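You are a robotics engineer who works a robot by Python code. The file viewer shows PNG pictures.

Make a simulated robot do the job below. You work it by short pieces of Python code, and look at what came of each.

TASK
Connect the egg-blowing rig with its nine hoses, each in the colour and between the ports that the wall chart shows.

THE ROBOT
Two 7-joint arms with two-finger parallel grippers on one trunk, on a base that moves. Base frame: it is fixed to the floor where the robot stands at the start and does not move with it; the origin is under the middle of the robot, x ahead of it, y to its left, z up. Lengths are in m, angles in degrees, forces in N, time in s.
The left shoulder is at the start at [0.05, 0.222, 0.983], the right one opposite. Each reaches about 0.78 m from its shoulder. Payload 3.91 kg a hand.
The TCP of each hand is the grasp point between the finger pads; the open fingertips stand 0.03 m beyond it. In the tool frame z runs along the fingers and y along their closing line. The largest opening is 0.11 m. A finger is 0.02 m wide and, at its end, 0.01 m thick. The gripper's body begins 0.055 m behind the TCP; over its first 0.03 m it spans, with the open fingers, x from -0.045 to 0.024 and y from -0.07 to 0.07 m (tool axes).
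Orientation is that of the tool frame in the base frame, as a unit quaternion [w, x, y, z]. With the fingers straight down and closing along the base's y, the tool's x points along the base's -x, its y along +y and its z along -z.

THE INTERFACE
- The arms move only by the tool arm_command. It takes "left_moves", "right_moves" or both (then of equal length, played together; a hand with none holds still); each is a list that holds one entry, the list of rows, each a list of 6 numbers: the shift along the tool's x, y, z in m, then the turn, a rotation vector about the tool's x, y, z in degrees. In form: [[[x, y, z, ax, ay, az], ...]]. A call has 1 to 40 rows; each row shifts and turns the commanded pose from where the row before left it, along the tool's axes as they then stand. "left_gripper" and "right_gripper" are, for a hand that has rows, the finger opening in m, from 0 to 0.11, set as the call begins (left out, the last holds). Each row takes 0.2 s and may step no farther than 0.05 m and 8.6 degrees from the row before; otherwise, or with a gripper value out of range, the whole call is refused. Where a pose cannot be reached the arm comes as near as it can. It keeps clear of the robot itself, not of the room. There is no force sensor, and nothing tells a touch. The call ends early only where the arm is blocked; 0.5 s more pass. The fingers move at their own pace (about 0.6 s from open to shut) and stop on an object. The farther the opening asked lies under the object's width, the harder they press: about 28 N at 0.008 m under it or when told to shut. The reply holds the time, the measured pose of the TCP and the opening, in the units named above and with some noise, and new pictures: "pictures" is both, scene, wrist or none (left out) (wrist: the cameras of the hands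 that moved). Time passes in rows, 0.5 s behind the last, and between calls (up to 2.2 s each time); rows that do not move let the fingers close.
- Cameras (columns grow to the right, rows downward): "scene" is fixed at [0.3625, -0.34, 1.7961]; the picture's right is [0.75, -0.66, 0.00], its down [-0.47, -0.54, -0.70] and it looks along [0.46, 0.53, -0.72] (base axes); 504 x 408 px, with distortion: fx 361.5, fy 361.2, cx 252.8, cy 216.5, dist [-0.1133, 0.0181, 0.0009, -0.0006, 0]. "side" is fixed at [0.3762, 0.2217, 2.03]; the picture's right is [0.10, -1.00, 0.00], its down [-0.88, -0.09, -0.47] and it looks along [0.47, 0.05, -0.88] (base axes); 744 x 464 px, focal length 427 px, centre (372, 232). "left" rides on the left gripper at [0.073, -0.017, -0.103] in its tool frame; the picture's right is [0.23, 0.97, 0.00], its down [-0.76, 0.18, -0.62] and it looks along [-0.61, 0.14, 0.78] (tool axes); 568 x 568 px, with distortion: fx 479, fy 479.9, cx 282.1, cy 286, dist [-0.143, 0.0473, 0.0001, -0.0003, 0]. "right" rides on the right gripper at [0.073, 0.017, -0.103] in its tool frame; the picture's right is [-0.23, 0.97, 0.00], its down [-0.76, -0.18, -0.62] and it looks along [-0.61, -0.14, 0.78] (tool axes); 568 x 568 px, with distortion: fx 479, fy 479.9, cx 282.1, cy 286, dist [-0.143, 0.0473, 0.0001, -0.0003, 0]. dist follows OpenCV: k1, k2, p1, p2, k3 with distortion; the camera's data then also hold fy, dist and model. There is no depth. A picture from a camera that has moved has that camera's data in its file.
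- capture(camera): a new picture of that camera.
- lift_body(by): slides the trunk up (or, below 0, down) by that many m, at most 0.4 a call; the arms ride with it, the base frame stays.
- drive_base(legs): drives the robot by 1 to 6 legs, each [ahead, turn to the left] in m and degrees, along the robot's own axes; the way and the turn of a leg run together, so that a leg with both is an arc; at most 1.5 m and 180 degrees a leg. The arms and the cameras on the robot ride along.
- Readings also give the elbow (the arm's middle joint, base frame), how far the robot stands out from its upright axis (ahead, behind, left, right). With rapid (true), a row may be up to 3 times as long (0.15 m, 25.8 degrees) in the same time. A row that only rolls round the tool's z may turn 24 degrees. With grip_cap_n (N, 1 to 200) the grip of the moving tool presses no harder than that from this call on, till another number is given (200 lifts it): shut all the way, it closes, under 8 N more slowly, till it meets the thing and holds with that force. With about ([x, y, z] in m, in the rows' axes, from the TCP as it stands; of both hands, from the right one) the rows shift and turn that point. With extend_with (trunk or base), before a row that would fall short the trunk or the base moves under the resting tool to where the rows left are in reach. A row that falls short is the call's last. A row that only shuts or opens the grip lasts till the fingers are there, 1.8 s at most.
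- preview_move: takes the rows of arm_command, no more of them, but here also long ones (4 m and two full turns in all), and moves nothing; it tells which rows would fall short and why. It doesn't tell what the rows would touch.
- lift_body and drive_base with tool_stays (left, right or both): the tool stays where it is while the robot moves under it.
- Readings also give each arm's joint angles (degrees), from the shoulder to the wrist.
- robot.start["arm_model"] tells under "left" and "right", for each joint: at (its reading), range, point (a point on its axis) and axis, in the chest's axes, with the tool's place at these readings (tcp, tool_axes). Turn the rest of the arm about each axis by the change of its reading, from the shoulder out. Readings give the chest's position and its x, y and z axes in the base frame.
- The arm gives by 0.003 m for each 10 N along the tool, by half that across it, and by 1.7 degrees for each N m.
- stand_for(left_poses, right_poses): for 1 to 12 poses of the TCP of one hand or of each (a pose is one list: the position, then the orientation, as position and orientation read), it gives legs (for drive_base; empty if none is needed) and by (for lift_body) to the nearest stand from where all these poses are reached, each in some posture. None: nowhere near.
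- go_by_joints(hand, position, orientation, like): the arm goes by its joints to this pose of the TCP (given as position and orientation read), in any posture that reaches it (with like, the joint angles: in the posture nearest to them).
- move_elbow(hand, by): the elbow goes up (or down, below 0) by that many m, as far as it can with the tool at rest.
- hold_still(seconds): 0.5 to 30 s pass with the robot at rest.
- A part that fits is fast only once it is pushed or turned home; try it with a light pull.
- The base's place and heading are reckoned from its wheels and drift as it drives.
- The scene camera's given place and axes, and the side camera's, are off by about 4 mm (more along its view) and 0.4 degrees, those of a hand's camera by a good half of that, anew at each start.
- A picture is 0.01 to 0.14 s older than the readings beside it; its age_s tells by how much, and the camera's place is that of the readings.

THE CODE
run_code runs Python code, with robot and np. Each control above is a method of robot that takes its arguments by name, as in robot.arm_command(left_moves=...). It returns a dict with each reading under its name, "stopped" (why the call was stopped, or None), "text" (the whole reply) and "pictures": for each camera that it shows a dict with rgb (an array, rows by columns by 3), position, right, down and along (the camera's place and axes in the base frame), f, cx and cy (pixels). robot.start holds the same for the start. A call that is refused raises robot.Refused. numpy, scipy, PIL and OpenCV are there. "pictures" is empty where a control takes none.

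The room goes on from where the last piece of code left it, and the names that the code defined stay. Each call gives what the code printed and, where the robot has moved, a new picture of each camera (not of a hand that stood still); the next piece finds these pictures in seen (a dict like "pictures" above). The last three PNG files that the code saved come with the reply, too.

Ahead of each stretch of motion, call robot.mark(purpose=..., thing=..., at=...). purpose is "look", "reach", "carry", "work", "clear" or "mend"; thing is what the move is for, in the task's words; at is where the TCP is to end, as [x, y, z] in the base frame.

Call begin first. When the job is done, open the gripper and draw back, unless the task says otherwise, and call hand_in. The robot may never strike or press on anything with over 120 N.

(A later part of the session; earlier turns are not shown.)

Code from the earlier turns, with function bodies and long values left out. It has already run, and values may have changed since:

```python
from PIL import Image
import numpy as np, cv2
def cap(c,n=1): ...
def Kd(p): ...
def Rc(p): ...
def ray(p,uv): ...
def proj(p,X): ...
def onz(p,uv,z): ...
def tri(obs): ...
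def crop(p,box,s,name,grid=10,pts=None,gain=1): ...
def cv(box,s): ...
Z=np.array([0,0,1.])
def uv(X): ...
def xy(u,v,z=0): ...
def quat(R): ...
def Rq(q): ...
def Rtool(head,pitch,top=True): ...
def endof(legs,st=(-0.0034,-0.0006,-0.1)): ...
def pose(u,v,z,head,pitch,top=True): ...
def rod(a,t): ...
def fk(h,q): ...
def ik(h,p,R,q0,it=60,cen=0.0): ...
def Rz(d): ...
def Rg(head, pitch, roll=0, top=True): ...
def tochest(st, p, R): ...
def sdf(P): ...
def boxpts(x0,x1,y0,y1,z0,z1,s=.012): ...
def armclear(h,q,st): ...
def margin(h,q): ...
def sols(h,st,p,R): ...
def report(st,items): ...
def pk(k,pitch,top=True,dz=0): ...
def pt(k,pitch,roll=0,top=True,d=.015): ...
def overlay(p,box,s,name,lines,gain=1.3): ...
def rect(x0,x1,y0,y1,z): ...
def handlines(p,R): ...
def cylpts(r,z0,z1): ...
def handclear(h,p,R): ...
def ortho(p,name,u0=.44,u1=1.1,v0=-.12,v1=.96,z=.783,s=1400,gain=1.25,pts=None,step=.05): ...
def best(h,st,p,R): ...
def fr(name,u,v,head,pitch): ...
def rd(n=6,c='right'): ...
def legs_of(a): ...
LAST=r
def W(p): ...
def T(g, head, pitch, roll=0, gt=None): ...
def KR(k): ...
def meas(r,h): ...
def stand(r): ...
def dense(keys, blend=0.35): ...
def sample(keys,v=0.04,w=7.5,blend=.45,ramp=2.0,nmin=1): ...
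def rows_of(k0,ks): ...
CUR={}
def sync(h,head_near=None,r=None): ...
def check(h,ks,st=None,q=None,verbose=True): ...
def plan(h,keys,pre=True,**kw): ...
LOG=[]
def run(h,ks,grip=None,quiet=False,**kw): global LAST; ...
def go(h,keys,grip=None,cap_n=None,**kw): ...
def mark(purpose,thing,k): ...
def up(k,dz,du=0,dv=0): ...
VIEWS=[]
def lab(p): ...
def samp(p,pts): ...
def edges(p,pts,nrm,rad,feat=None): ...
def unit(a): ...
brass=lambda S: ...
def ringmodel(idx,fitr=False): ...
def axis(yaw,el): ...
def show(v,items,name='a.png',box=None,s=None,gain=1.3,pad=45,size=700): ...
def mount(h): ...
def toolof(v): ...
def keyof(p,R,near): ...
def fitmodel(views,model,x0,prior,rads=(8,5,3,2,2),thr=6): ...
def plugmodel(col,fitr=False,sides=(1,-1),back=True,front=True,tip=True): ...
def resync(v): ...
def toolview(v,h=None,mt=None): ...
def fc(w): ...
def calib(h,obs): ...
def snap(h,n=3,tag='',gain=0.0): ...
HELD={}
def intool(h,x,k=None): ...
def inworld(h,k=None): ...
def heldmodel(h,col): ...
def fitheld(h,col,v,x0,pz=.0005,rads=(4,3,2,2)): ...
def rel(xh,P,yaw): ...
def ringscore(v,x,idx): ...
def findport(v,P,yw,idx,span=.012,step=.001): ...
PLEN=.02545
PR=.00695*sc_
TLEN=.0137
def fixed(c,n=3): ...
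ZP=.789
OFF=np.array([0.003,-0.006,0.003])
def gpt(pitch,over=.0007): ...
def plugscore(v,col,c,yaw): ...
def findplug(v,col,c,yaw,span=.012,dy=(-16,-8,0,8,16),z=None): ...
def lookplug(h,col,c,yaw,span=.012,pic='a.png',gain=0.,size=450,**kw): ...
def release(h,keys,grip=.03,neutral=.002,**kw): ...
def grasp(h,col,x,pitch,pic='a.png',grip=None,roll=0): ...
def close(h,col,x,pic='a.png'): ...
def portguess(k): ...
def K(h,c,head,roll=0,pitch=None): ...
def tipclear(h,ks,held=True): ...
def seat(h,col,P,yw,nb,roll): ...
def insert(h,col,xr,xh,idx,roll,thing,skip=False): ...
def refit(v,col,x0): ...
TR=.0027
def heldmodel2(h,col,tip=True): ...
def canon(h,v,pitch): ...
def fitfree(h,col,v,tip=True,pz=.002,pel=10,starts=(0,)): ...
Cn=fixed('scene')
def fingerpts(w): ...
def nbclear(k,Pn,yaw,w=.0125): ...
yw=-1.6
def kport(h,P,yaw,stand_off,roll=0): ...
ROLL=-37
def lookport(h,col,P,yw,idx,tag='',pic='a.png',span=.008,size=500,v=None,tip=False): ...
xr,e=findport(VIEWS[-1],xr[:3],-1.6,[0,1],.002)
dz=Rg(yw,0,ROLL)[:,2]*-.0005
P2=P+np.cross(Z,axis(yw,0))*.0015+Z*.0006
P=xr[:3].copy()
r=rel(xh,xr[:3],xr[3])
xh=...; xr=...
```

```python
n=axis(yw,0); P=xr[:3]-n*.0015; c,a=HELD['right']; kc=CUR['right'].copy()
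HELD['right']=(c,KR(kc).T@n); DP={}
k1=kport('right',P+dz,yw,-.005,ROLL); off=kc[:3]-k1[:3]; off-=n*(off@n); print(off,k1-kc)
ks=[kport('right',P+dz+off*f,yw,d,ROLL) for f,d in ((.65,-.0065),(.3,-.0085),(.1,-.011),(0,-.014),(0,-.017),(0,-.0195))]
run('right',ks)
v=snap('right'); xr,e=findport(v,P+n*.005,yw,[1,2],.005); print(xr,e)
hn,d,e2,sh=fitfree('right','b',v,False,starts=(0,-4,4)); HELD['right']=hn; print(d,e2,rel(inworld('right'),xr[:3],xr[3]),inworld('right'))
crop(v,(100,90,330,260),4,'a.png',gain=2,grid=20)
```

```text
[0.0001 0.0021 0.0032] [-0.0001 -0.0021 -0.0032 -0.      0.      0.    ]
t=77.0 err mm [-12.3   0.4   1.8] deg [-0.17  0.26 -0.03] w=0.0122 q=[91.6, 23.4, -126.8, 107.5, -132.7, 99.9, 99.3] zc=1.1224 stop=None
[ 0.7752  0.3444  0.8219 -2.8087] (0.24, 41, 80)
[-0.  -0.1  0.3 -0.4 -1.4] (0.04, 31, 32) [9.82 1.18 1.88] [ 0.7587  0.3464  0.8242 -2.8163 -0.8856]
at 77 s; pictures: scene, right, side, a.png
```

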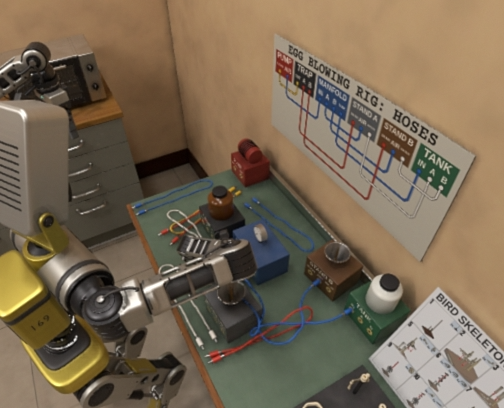

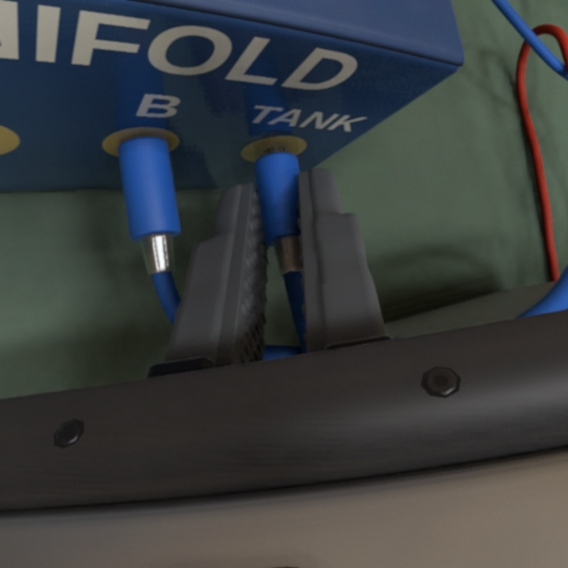

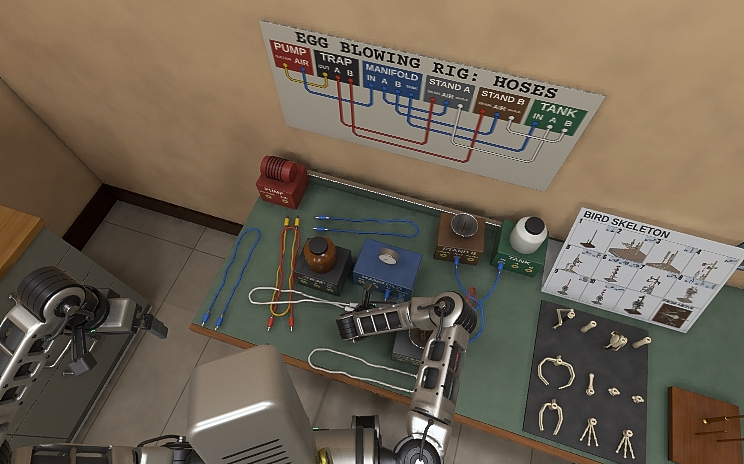

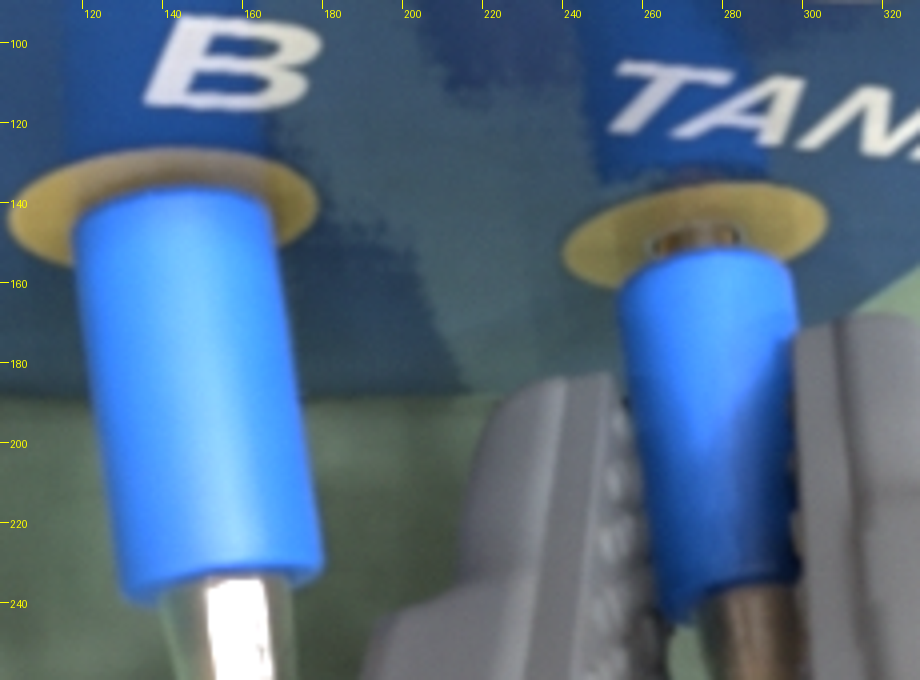

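```python
Cn2=fixed('scene',6); im=Image.new('RGB',(1400,630))
im.paste(crop(Cn,(200,250,300,340),7,None,gain=1.4),(0,0)); im.paste(crop(Cn2,(200,250,300,340),7,None,gain=1.4),(700,0)); im.save('a.png')
crop(v,(100,160,420,400),3.2,'b.png',gain=2.4,grid=20)
kk=CUR['right'].copy(); print(handclear('right',kk[:3]+v['err'][:3]-OFF,KR(kk)),nbclear(kk,xr[:3]+.042*axis(yw+90,0),yw),v['err'])
print(LAST['text'])
for l in LOG[-6:]: print(np.round((l[2]-l[1][:3])*1000,1),np.round(l[2],4))
```

```text
(np.float64(0.012716584455356401), 'A:body') 0.003256612032877333 [-0.0115  0.0002  0.002   0.1702 -0.3208 -0.1488]
time: 77.0
left_position: [0.5445, 0.6793, 1.2766]
left_orientation: [0.002, -0.061, 0.998, -0.001]
left_gripper_width: 0.11
left_joint angles: [1.4, 132.2, 40.8, 97.3, -36.7, 114.4, -144.5]
left_elbow: [0.3166, 0.792, 1.3327]
right_position: [0.785, 0.1961, 0.841]
right_orientation: [0.333, 0.89, 0.018, 0.31]
right_gripper_width: 0.0122
right_joint angles: [91.6, 23.4, -126.8, 107.5, -132.7, 99.9, 99.3]
right_elbow: [0.6778, 0.0684, 1.1225]
right joints allow a turn about the tool's z of: [100.0, -280.0]
trunk travel left (down, up): [-0.366, 0.116]
robot x, y, heading: [0.309, 0.3514, 6.8]
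stands out: [0.48, 0.293, 0.51, 0.393]
chest position: [0.3072, 0.3538, 1.1224]
chest axes: [[0.9926, 0.1216, 0.0024], [-0.1216, 0.9926, -0.0013], [-0.0025, 0.001, 1.0]]
[-1.8  0.8 -1.3] [0.7112 0.3571 0.8382]
[-5.5 -1.  -0.5] [0.7172 0.3566 0.8403]
[-1.5 -1.8 -1.5] [0.7162 0.3574 0.8399]
[-0.4 -3.9 -2.3] [0.7173 0.3572 0.8401]
[-1.9 -1.3  0.1] [0.7212 0.3597 0.8425]
[-12.3   0.4   1.8] [0.7252 0.3588 0.841 ]
at 77 s; pictures: a.png, b.png
```

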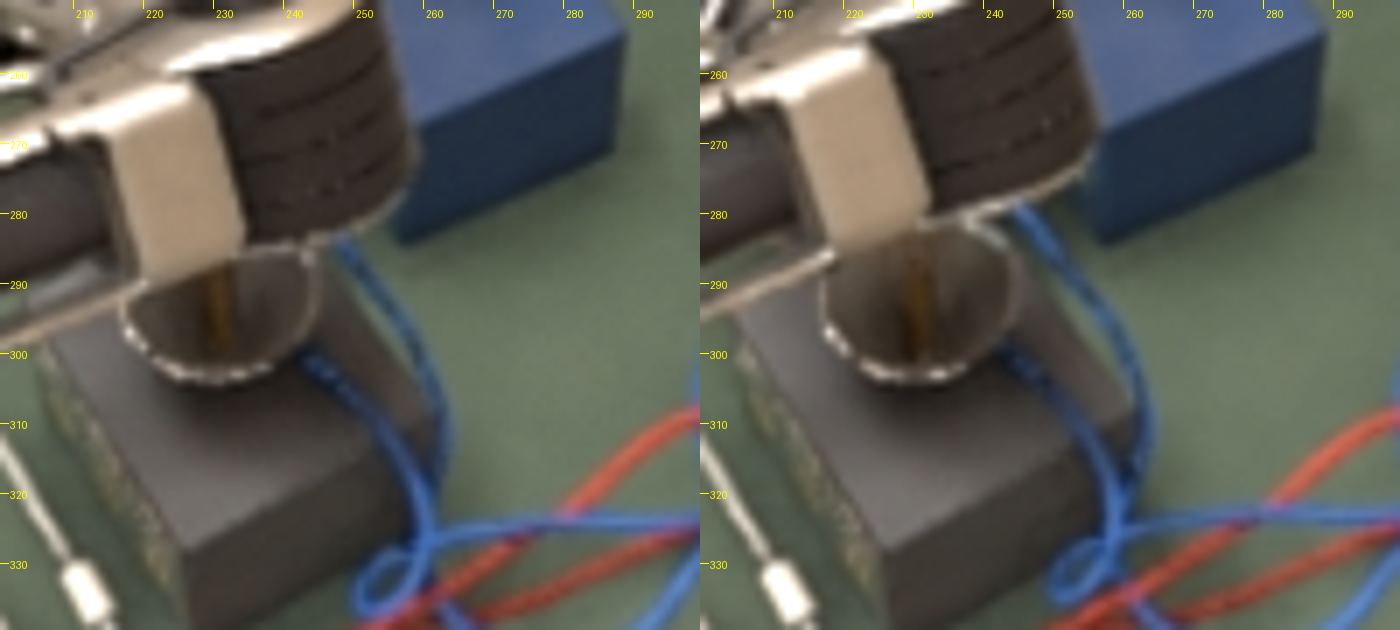

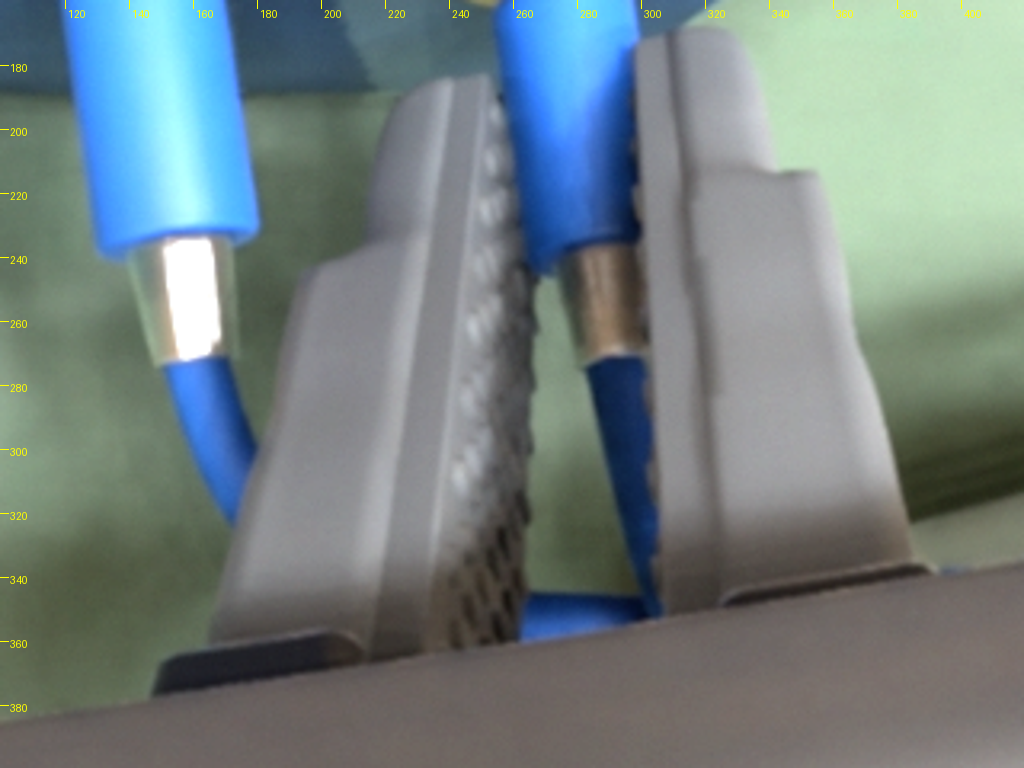

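```python
HELD['right']=(c,KR(kc).T@n)
P3=P+dz+np.array([0,.0012,.002])
run('right',[kport('right',P3,yw,d,ROLL) for d in (-.014,-.016,-.0185,-.0205)])
v=snap('right'); xr,e=findport(v,P+n*.007,yw,[0,1],.005); print(xr,e,rel(inworld('right'),xr[:3],xr[3]),v['err'],LAST['chest position'])
crop(v,(100,100,330,260),3,'a.png',gain=2,grid=20)
```

```text
t=78.1 err mm [-12.9  -0.7   0. ] deg [-0.34  0.68 -0.22] w=0.0122 q=[91.6, 23.4, -126.6, 107.3, -132.3, 99.9, 98.9] zc=1.1225 stop=None
[ 0.7769  0.3457  0.8237 -1.3778] (0.08, 59, 80) [9.22 1.29 2.16] [-0.0122 -0.0012  0.0003  0.2739 -0.8335 -0.2672] [0.3075, 0.3535, 1.1225]
at 78 s; pictures: scene, side, a.png
```

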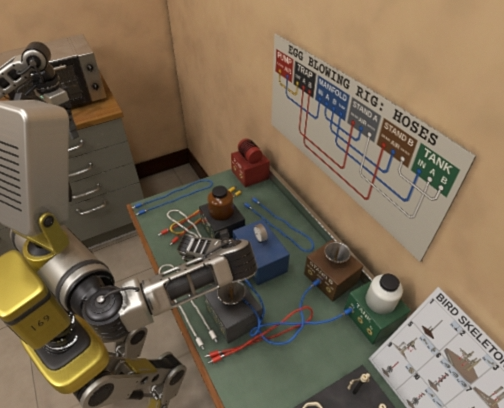

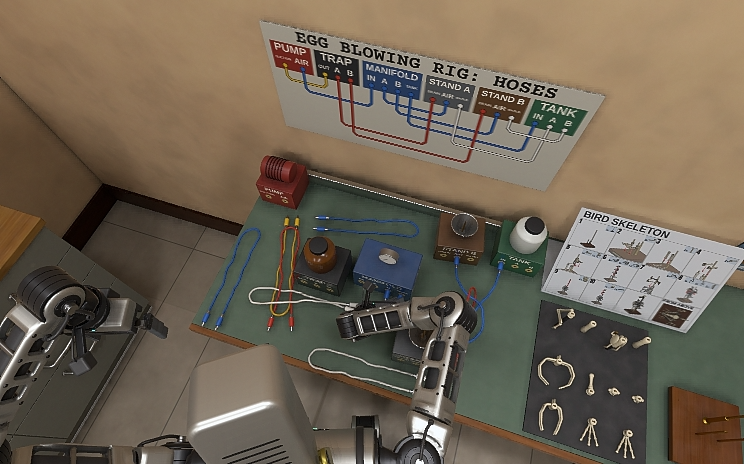

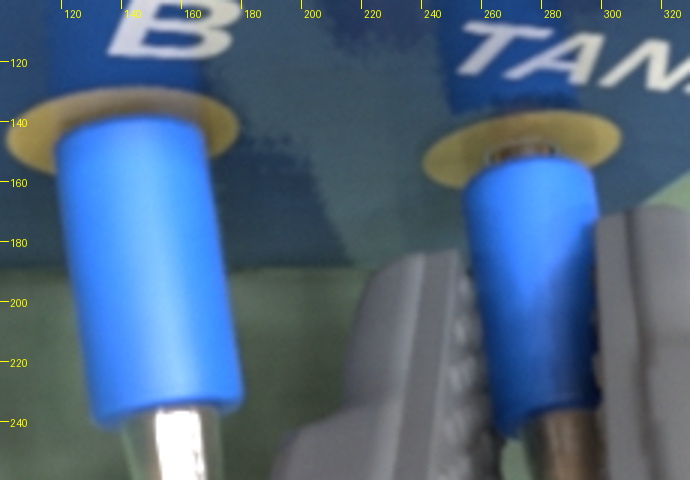

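```python
mark('mend','blue hose into MANIFOLD TANK',kport('right',P,yw,-TLEN,ROLL))
run('right',[kport('right',P3,yw,d,ROLL) for d in (-.015,-.0115)])
run('right',[CUR['right'],CUR['right'],kport('right',(P3+P+dz)/2,yw,-.0115,ROLL),kport('right',P+dz*0,yw,-.012,ROLL)],grip=0.,grip_cap_n=4)
v=snap('right'); xr,e=findport(v,P+n*.002,yw,[0,1],.005); print(xr,e,rel(inworld('right'),xr[:3],xr[3]),v['err'],LAST['chest position'])
print(fitfree('right','b',v,False,starts=(0,-5,5,-10))[1:3])
im=Image.new('RGB',(1000,600)); im.paste(crop(VIEWS[-2],(230,120,330,270),4,None,gain=2.2,grid=20),(0,0)); im.paste(crop(v,(230,120,330,270),4,None,gain=2.2,grid=20),(400,0)); im.crop((0,0,800,600)).save('a.png')
```

```text
t=78.7 err mm [-4.  -1.3 -0.2] deg [0.05 0.35 0.04] w=0.0122 q=[91.6, 23.5, -126.7, 107.9, -132.9, 100.2, 99.5] zc=1.1228 stop=None
t=80.1 err mm [-0.9 -2.4  0. ] deg [-0.17 -0.07 -0.19] w=0.0137 q=[91.2, 23.5, -126.9, 107.4, -133.3, 100.1, 99.6] zc=1.1229 stop=None
[ 0.767   0.3461  0.8235 -1.3288] (0.13, 59, 80) [10.67 -0.37  0.03] [-0.0011 -0.0027  0.0003 -0.2342  0.1167 -0.0993] [0.3088, 0.3533, 1.1229]
(array([-1.3,  0.2,  1.6, -0.3, -2. ]), (0.03, 32, 32))
at 80 s; pictures: scene, side, a.png
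```

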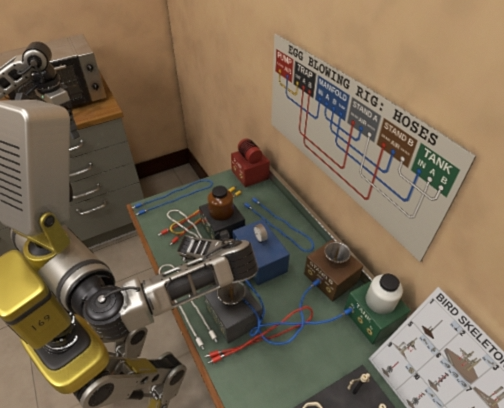

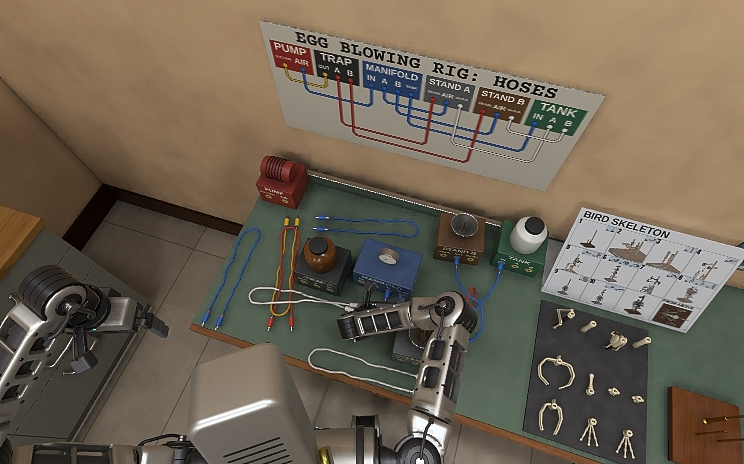

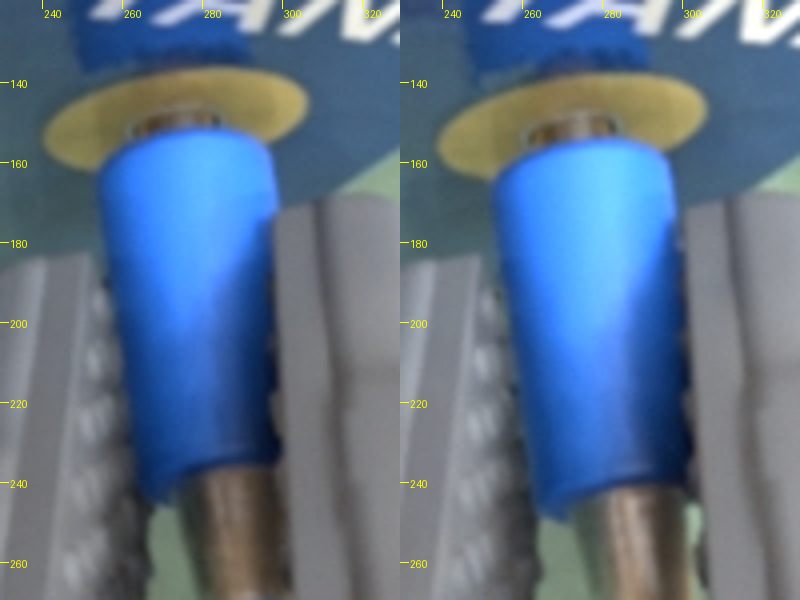

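```python
hn,d,e2,sh=fitfree('right','b',v,False,starts=(0,-5,5,-10))
run('right',[CUR['right']],grip=0.,grip_cap_n=200)
k=CUR['right'].copy(); HELD['right']=(hn[0],KR(k).T@n)
mark('work','blue hose into MANIFOLD TANK',np.r_[k[:3]+n*.004])
run('right',[np.r_[k[:3]+n*d,k[3:]] for d in (.003,.006,.009,.0105)])
v=snap('right'); xr,e=findport(v,P+n*.007,yw,[0,1],.005); hn,d,e2,sh=fitfree('right','b',v,False,pz=.0005,pel=2); HELD['right']=hn
print(xr,e,d,e2,rel(inworld('right'),xr[:3],xr[3]),v['err'],LAST['chest position'])
crop(v,(100,100,330,260),3,'a.png',gain=2,grid=20)
```

```text
t=80.6 err mm [-0.7 -2.5 -0.2] deg [-0.17 -0.07 -0.19] w=0.0126 q=[91.2, 23.5, -127.0, 107.4, -133.3, 100.1, 99.6] zc=1.1229 stop=None
t=81.9 err mm [-9.3 -1.1 -0.7] deg [-0.33  0.03 -0.55] w=0.0127 q=[91.1, 23.4, -126.8, 106.2, -133.0, 99.7, 98.8] zc=1.1231 stop=None
[ 0.7745  0.3462  0.824  -1.149 ] (0.08, 57, 80) [-0.4 -0.   0.2 -0.2 -0.6] (0.05, 31, 32) [12.06  0.24  0.66] [-0.0088 -0.0013 -0.0005 -0.4984 -0.0639 -0.3658] [0.3088, 0.3522, 1.1231]
at 82 s; pictures: scene, right, side, a.png
```

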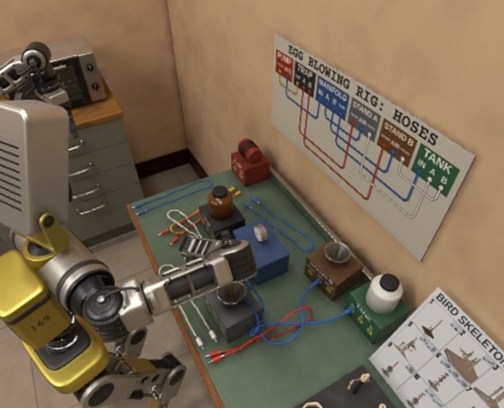

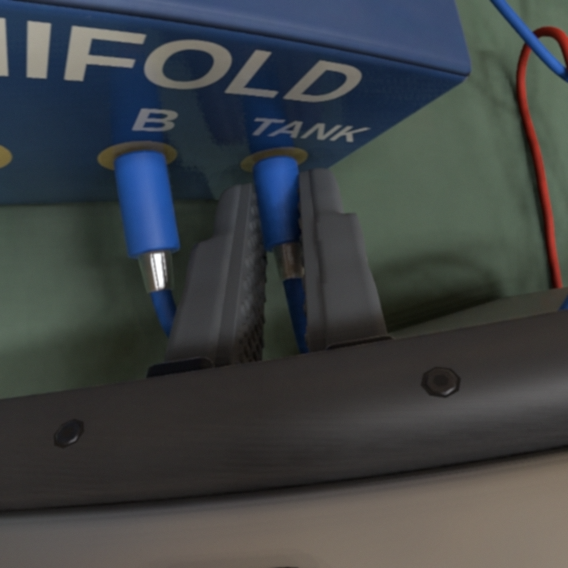

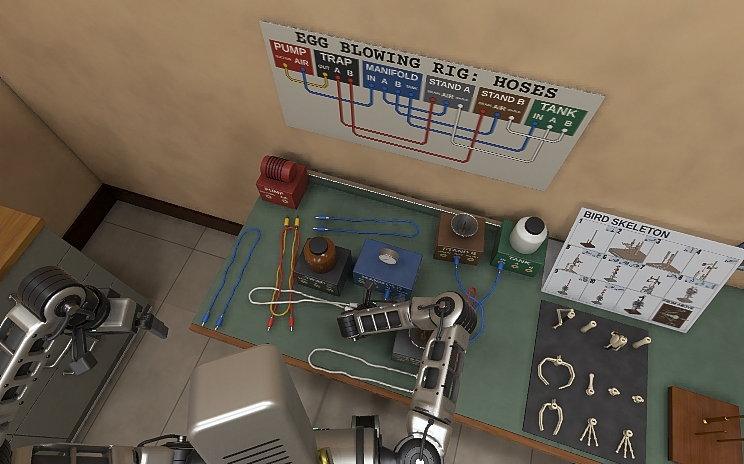

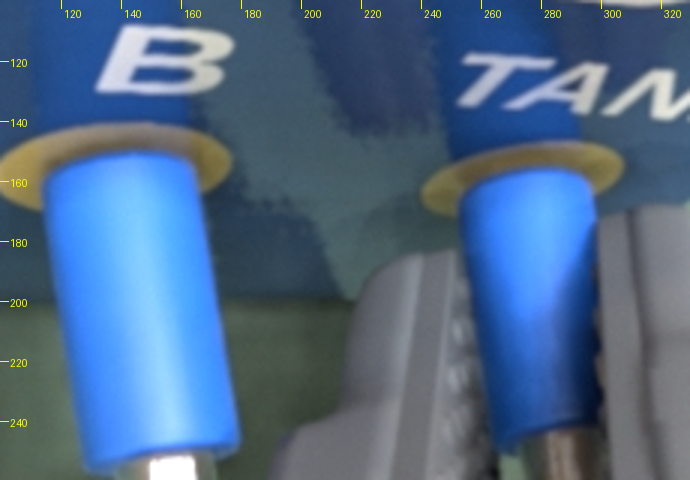

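```python
def seated(v,col,Pp,yaw):
    n_=axis(yaw,0); m=plugmodel(col,True,tip=False); m2=lambda x,v:m(np.r_[x[:6],PLEN,TR,TLEN],v)[:-1]
    x,e=fitmodel([v],m2,np.r_[Pp-n_*(PLEN/2+.0003),yaw,0,PR],[.002,.002,.0004,3,2,.0002],rads=(4,3,2,2)); return rel(x,Pp,yaw),np.round(x[3:5]-[yaw,0],1),e
print('B',seated(v,'b',xr[:3]+.042*axis(xr[3]+90,0),xr[3]))
run('right',[np.r_[k[:3]+n*d,k[3:]] for d in (.012,.0135)])
v=snap('right'); xr,e=findport(v,xr[:3]+n*.002,yw,[0,1],.004); hn,d,e2,sh=fitfree('right','b',v,False,pz=.0005,pel=2); HELD['right']=hn
print(xr,e,d,e2,rel(inworld('right'),xr[:3],xr[3]),v['err'],LAST['chest position'])
print('B',seated(v,'b',xr[:3]+.042*axis(xr[3]+90,0),xr[3]))
crop(v,(90,120,330,200),5,'a.png',gain=2,grid=20)
```

```text
B (array([12.87,  0.19,  0.12]), array([2.4, 0.4]), (0.04, 47, 52))
t=82.4 err mm [-10.5  -1.4  -0.9] deg [-0.46  0.43 -0.46] w=0.0127 q=[91.2, 23.5, -126.8, 106.0, -132.9, 99.3, 98.3] zc=1.123 stop=None
[ 0.7761  0.3462  0.824  -1.1118] (0.07, 56, 80) [-0.1 -0.   0.1  0.  -0.3] (0.18, 31, 32) [13.25  0.16  0.63] [-0.0107 -0.0017 -0.0005 -0.2036 -0.4149 -0.413 ] [0.3084, 0.3523, 1.123]
B (array([12.9 ,  0.12,  0.1 ]), array([2.3, 0.5]), (0.03, 47, 52))
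at 82 s; pictures: scene, side, a.png
```

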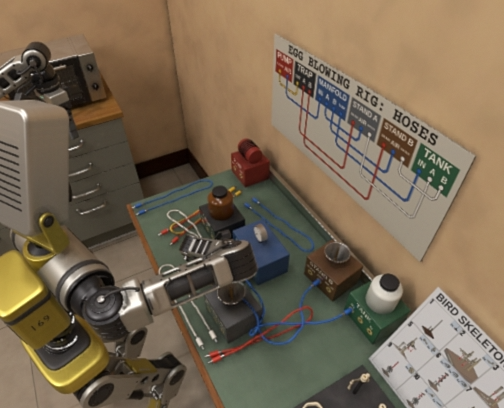

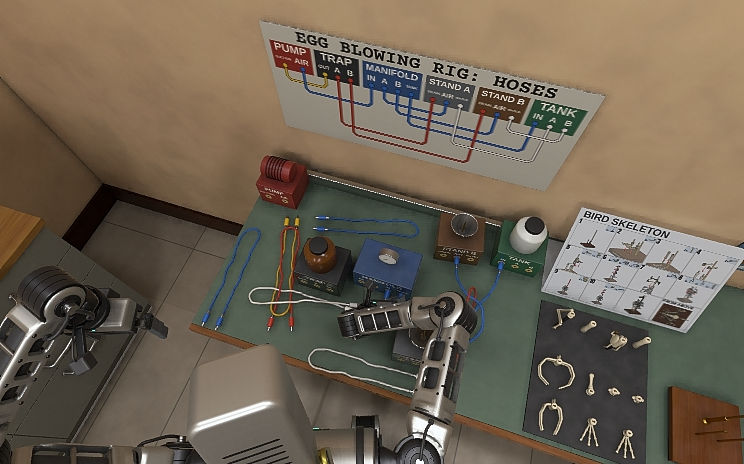

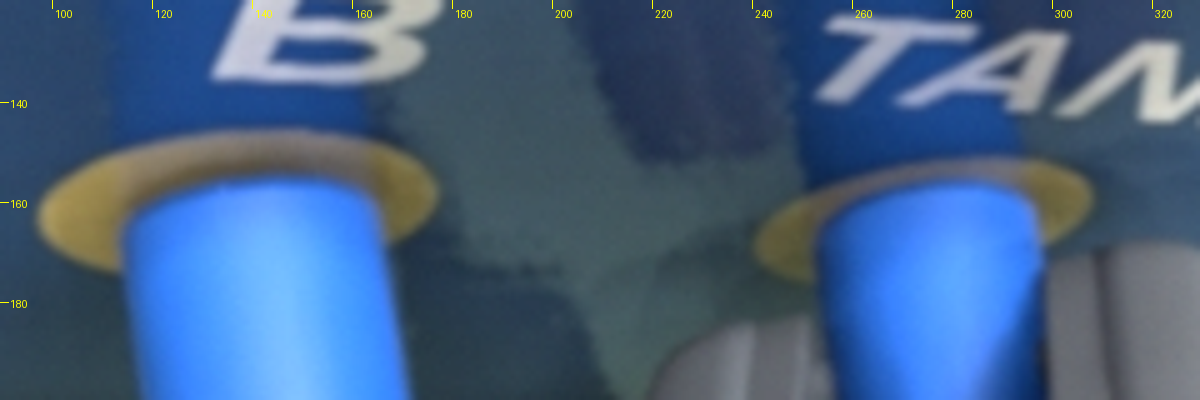

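```python
run('right',[np.r_[k[:3]+n*d,k[3:]] for d in (.007,.0015)])
v=snap('right'); xr,e=findport(v,P-n*.002,yw,[0,1],.005); hn,d,e2,sh=fitfree('right','b',v,False,pz=.0005,pel=2); HELD['right']=hn
print(xr,e,d,e2,rel(inworld('right'),xr[:3],xr[3]),v['err'],LAST['chest position'])
print('B',seated(v,'b',xr[:3]+.042*axis(xr[3]+90,0),xr[3]))
ortho(fixed('scene'),'b.png',.48,1.0,-.08,.45,z=.788,s=1500)
```

```text
t=83.1 err mm [ 1.3 -1.9 -1.3] deg [-0.15 -0.63 -0.28] w=0.0127 q=[91.0, 23.6, -126.9, 106.8, -133.8, 100.0, 99.4] zc=1.1222 stop=None
[ 0.7642  0.3466  0.8241 -1.1404] (0.21, 56, 80) [-0.  -0.   0.1 -0.2 -0.3] (0.22, 31, 32) [13.17 -0.01  0.52] [ 0.0018 -0.0023 -0.0005 -0.7666  0.731  -0.071 ] [0.3109, 0.3521, 1.1222]
B (array([12.84,  0.21,  0.08]), array([2.4, 0.4]), (0.03, 49, 52))
at 83 s; pictures: scene, side, b.png
```

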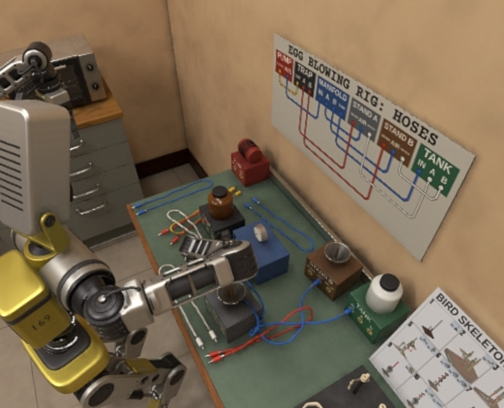

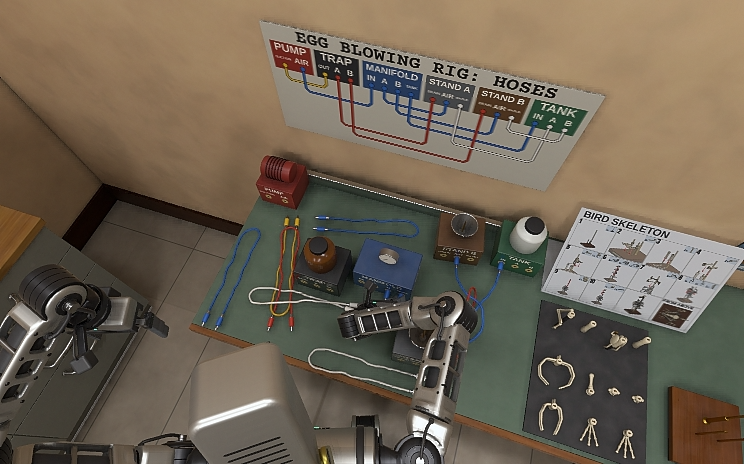

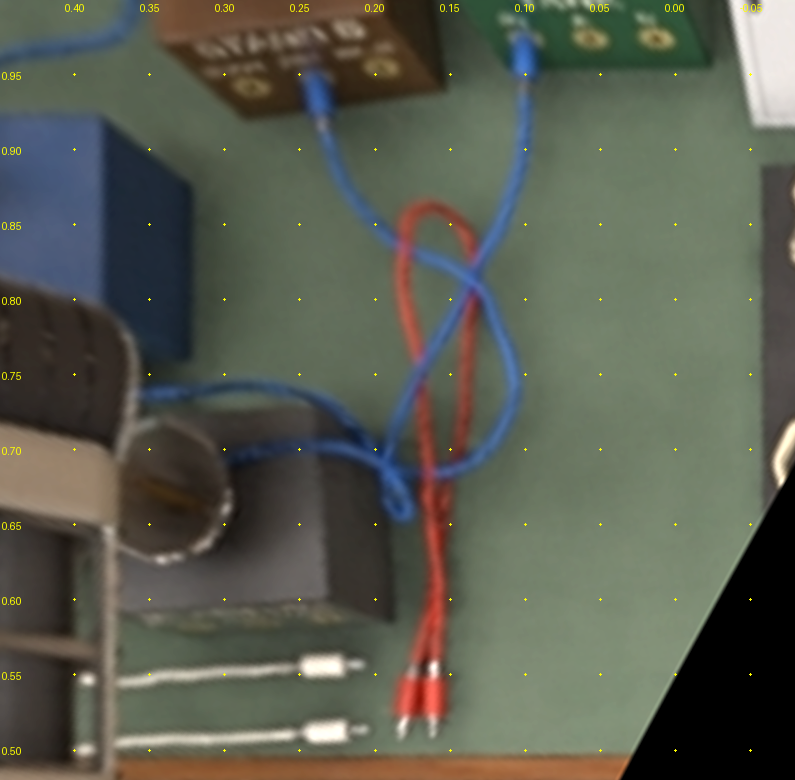

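```python
HELD['right']=(HELD['right'][0],KR(CUR['right']).T@n)
pre=np.r_[.515,.150,.865,178,0,0]
k0=CUR['right'].copy()
ks=release('right',[np.r_[.675,.40,.95,10,35,-20],np.r_[.60,.22,1.0,100,15,0],np.r_[.52,.15,.93,170,0,0],pre],neutral=.0025,v=.035,w=7.5); print(tipclear('right',ks[3:],False))
print(robot.preview_move(right_moves=[rows_of(CUR['right'],ks)])['text'],len(ks))
```

```text
rows 31 hand (np.float64(0.01), 'A:body', 0) arm 0.053 margin 1 bad [11, 24, 25, 26, 27, 28, 29, 30] q [  64.  108.  -89.  143. -101.   70. -122.]
fingers/plug (0.016, 'Acyl', 9)
0.016
right hand would fall short: row 26, 27, 28, 29, 30 (row 26: joint 4 at its end (1 is at the shoulder); short by 0.009 m and 5.0 degrees; the last pose is in reach with the trunk moved by 0.1 m; with extend_with the robot looks for a place from which the rows are in reach) 31
at 83 s; pictures: scene, side
```

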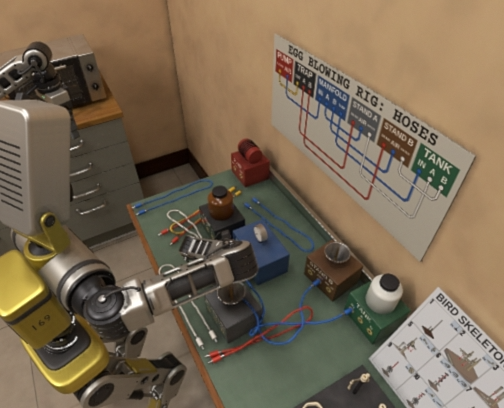

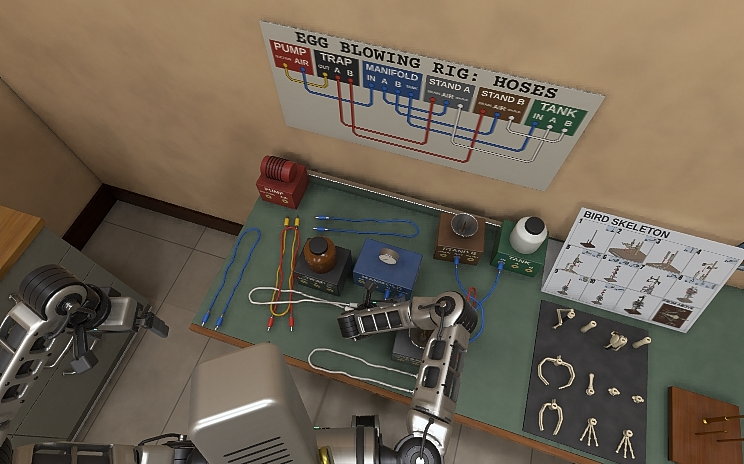

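```python
ks=release('right',[up(np.r_[CUR['right'][:3]-KR(CUR['right'])[:,2]*.045,0,38,-30],.02)],neutral=.0025,v=.02,w=5)
mark('clear','blue hose in MANIFOLD TANK',ks[-1])
run('right',ks,grip=.021)
def lift(dz):
    global LAST
    z0=LAST['chest position'][2]; LAST=robot.lift_body(by=float(dz))
    for h in CUR: sync(h)
    print('trunk',LAST['chest position'],LAST['trunk travel left (down, up)'],LAST['stopped'])
mark('reach','red hose plug',pre)
lift(.10); snap('right',1,gain=.5)
ks=plan('right',[np.r_[.64,.24,1.0,95,15,0],np.r_[.53,.15,.93,170,0,0],pre],v=.035,w=7.5); tipclear('right',ks,False)
```

```text
rows 8 hand (np.float64(0.01), 'A:body', 0) arm 0.053 margin 14 bad [] q [ 101.   23. -124.  115. -120.   98.  104.]
t=85.0 err mm [-1.8 -1.9 -3.1] deg [-0.03  0.15 -0.04] w=0.0206 q=[94.9, 26.1, -118.0, 115.0, -125.1, 103.0, 101.4] zc=1.1222 stop=None
trunk [0.3116, 0.3531, 1.2232] [-0.466, 0.016] None
rows 27 hand (np.float64(0.057), 'A:body', 26) arm 0.123 margin 1 bad [23] q [  50.   96. -101.  138. -130.   56. -104.]
preview: every row is in reach
fingers/plug (0.013, 'Acyl', 17)
at 87 s; pictures: scene, right, left, side
```

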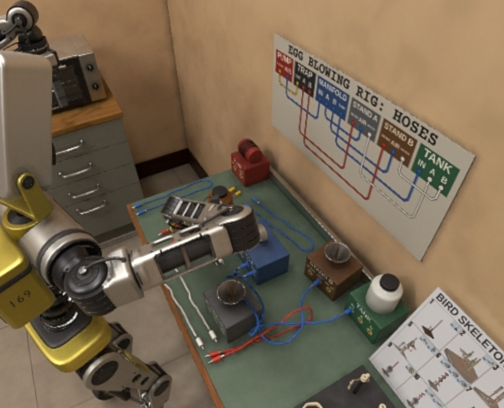

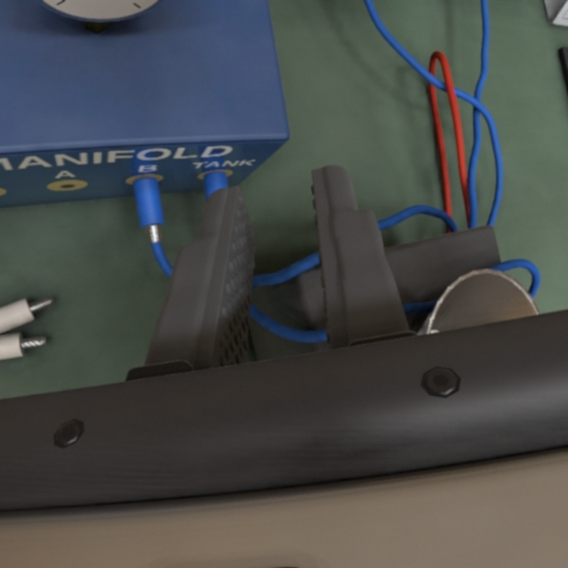

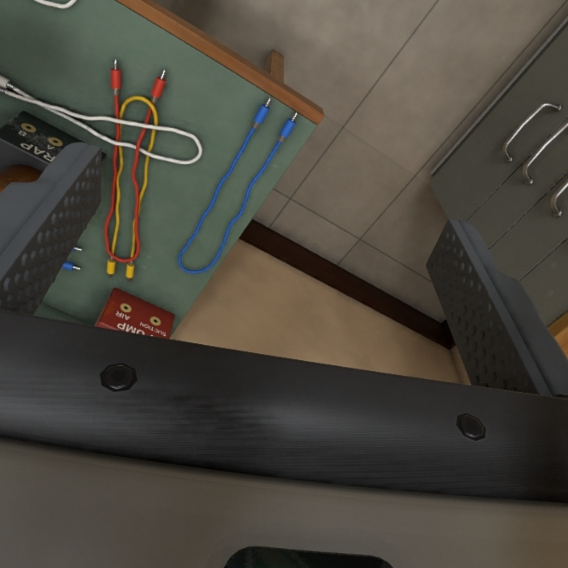

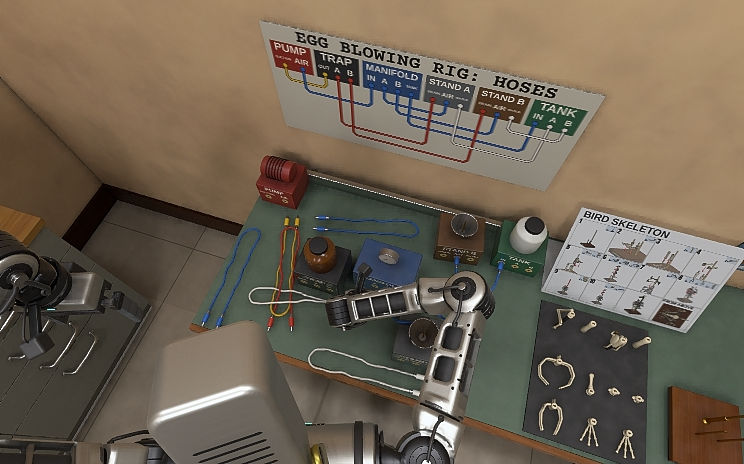

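```python
ks=plan('right',[np.r_[.66,.22,1.01,95,15,0],np.r_[.56,.11,.95,160,8,0],pre],v=.035,w=7.5); assert tipclear('right',ks,False)>.02
run('right',ks,grip=.024)
v=snap('right',gain=.7)
xs=[]
for c in ((.541,.150),(.541,.167)):
    x,e,m=findplug(v,'r',c,178,span=.006); xs.append(x); print(x,e)
show(v,[a[0] for x in xs for a in m(x,v)],'a.png',size=700,pad=70)
```

```text
rows 27 hand (np.float64(0.057), 'A:body', 26) arm 0.123 margin 6 bad [] q [  52.   96. -103.  138. -130.   56. -104.]
preview: every row is in reach
fingers/plug (0.031, 'Acyl', 17)
t=92.6 err mm [-1.7 -1.4  0.4] deg [-0.33 -0.15  0.05] w=0.0237 q=[82.1, 97.4, -132.1, 138.0, -131.1, 58.7, -106.3] zc=1.2268 stop=None
[  0.5426   0.1505   0.7863 173.2337   0.0031   0.0067] (0.58, 22, 52)
[  0.5388   0.1747   0.7895 168.1753  -0.0024   0.0068] (0.02, 26, 52)
at 93 s; pictures: scene, right, side, a.png
```

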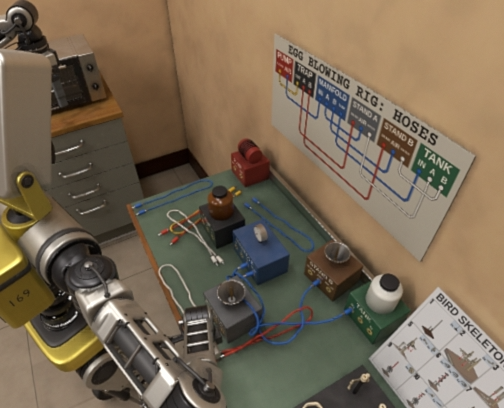

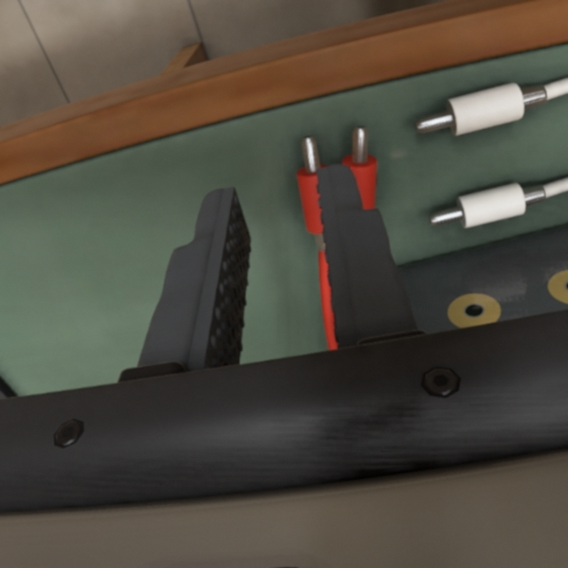

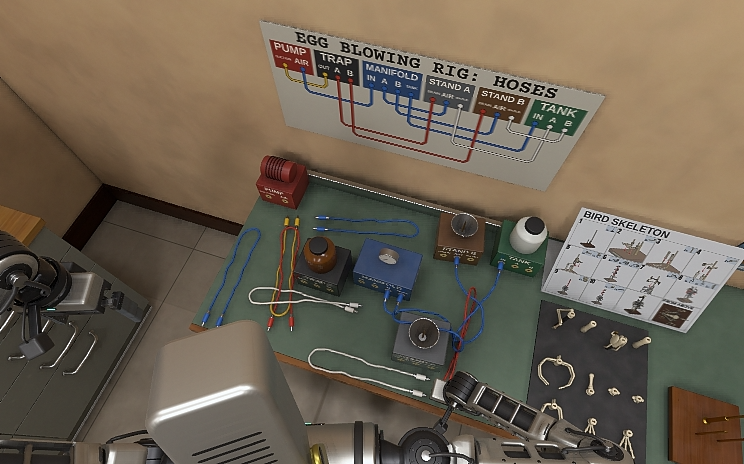

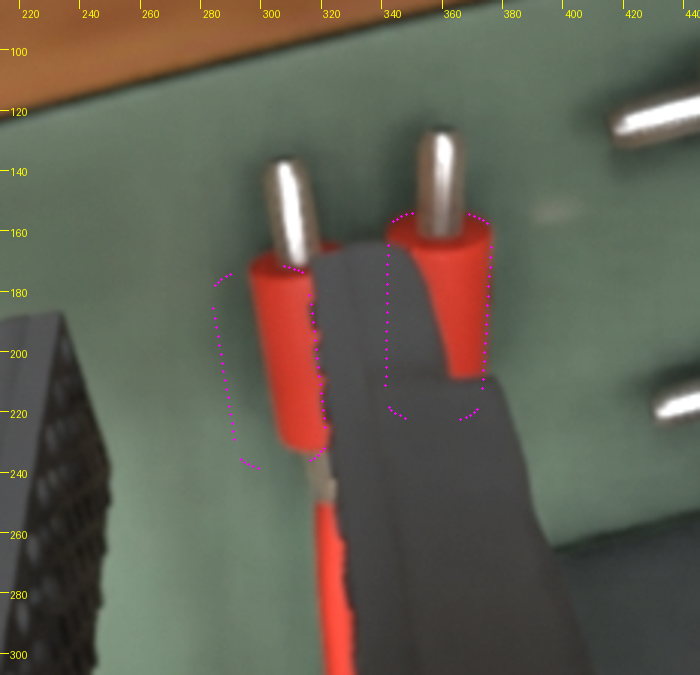

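```python
e2_,b2_=onz(v,(307.3,137),.7895),onz(v,(313.3,170),.7895); e1_,b1_=onz(v,(360,127),.7895),onz(v,(359.5,160),.7895)
print(e2_,b2_,e1_,b1_); hd2=np.degrees(np.arctan2(*(e2_-b2_)[1::-1]))%360; print(hd2)
g=np.r_[e2_-axis(hd2,0)*.0008+[0,-.0005,0],hd2,0,0]; g[2]=.7825+.0015+.03
mark('reach','red hose plug',g)
go('right',[up(g,.018)],grip=.0095,v=.015)
v=snap('right',gain=.3); print(v['err'],LAST['right_gripper_width'])
crop(v,(200,90,400,290),3,'a.png',grid=20,gain=1.5,pts=proj(v,[e2_,e1_,b2_,b1_]))
```

```text
[0.5119 0.1595 0.7895] [0.526  0.1586 0.7895] [0.513  0.1799 0.7895] [0.5264 0.1773 0.7895]
176.39086946565214
t=94.0 err mm [0.5 0.4 0.4] deg [0.11 0.01 0.04] w=0.0094 q=[78.9, 89.0, -135.1, 134.0, -136.1, 53.5, -96.1] zc=1.2236 stop=None
[ 0.      0.0006  0.0007  0.0765 -0.0278 -0.1033] 0.0094
at 94 s; pictures: scene, right, side, a.png
```

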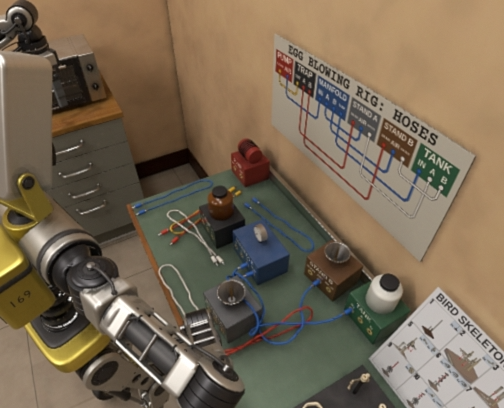

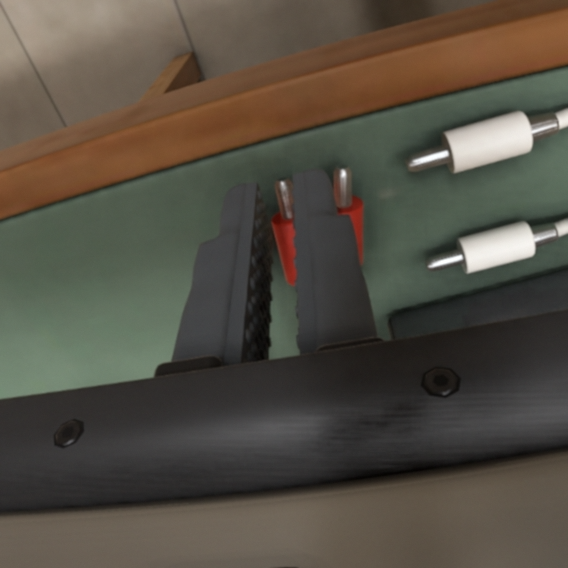

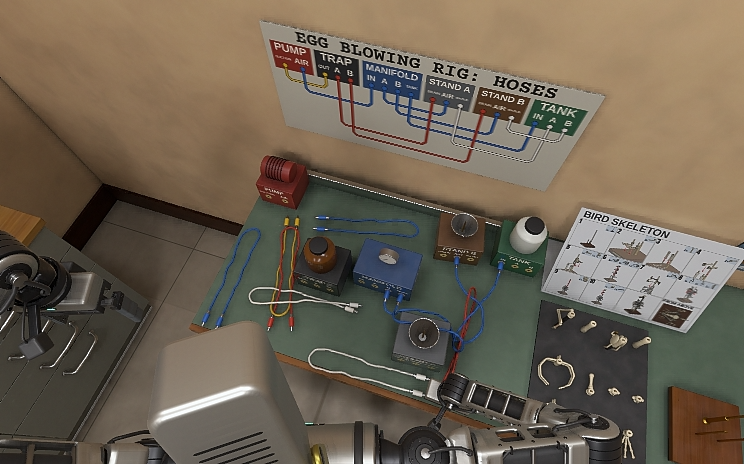

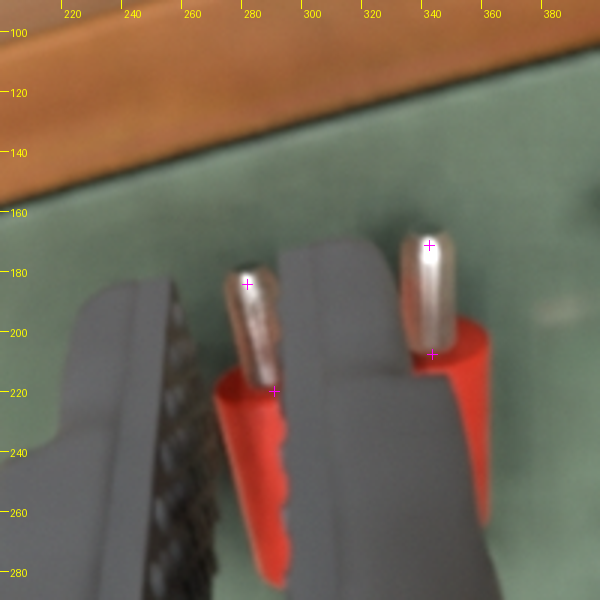

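```python
g[0]-=.0006
go('right',[g],v=.01)
run('right',[CUR['right']],grip=0.)
w=LAST['right_gripper_width']; assert .003<w<.0065
tgt=np.r_[.522,.045,g[2]+.0005,185,0,0]
mark('carry','red hose plug, drawn clear of its twin',tgt)
go('right',[up(g,.008,0,-.015),up(tgt,.008,0,.015),tgt],v=.02)
k0=CUR['right'].copy(); c=np.r_[k0[:2]-axis(185,0)[:2]*.026,ZP]; gg=T(c,185,35)
ks=np.vstack([k0,k0,sample([k0,up(k0,.035),up(gg,.045)],v=.025,w=7)]); check('right',ks)
mark('reach','red hose plug for STAND B DRAIN',gg)
run('right',ks,grip=.03)
x=lookplug('right','r',c,190,span=.016,gain=.7,dy=(-20,-10,0,10,20))
```

```text
t=95.0 err mm [-0.6 -0.5 -1.5] deg [0.11 0.01 0.04] w=0.0094 q=[76.1, 85.2, -136.3, 130.8, -139.4, 49.9, -92.1] zc=1.2236 stop=None
t=95.6 err mm [-0.6 -0.5 -1.5] deg [0.11 0.01 0.04] w=0.0049 q=[76.1, 85.2, -136.2, 130.8, -139.4, 49.9, -92.2] zc=1.2236 stop=None
t=97.7 err mm [-1.3 -1.7 -1.1] deg [ 0.26 -0.19 -0.27] w=0.0049 q=[65.2, 102.8, -124.1, 119.1, -122.3, 38.0, -134.9] zc=1.2258 stop=None
rows 11 hand (np.float64(0.061), 'table:body', 0) arm 0.122 margin 14 bad [] q [  43.   85.  -83.   97.  -84.   83. -158.]
t=100.6 err mm [-0.9  0.8 -1.1] deg [ 0.25 -0.09 -0.35] w=0.0298 q=[65.7, 85.1, -107.3, 96.9, -81.8, 80.7, -157.7] zc=1.2258 stop=None
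plug [  0.5479   0.0462   0.7894 201.253 ] r 6.74 (0.02, 52, 52) above corner -36.8 err [-1.1  0.5  0.3 -0.3 -0.1 -0.2]
at 101 s; pictures: scene, right, side, a.png
```

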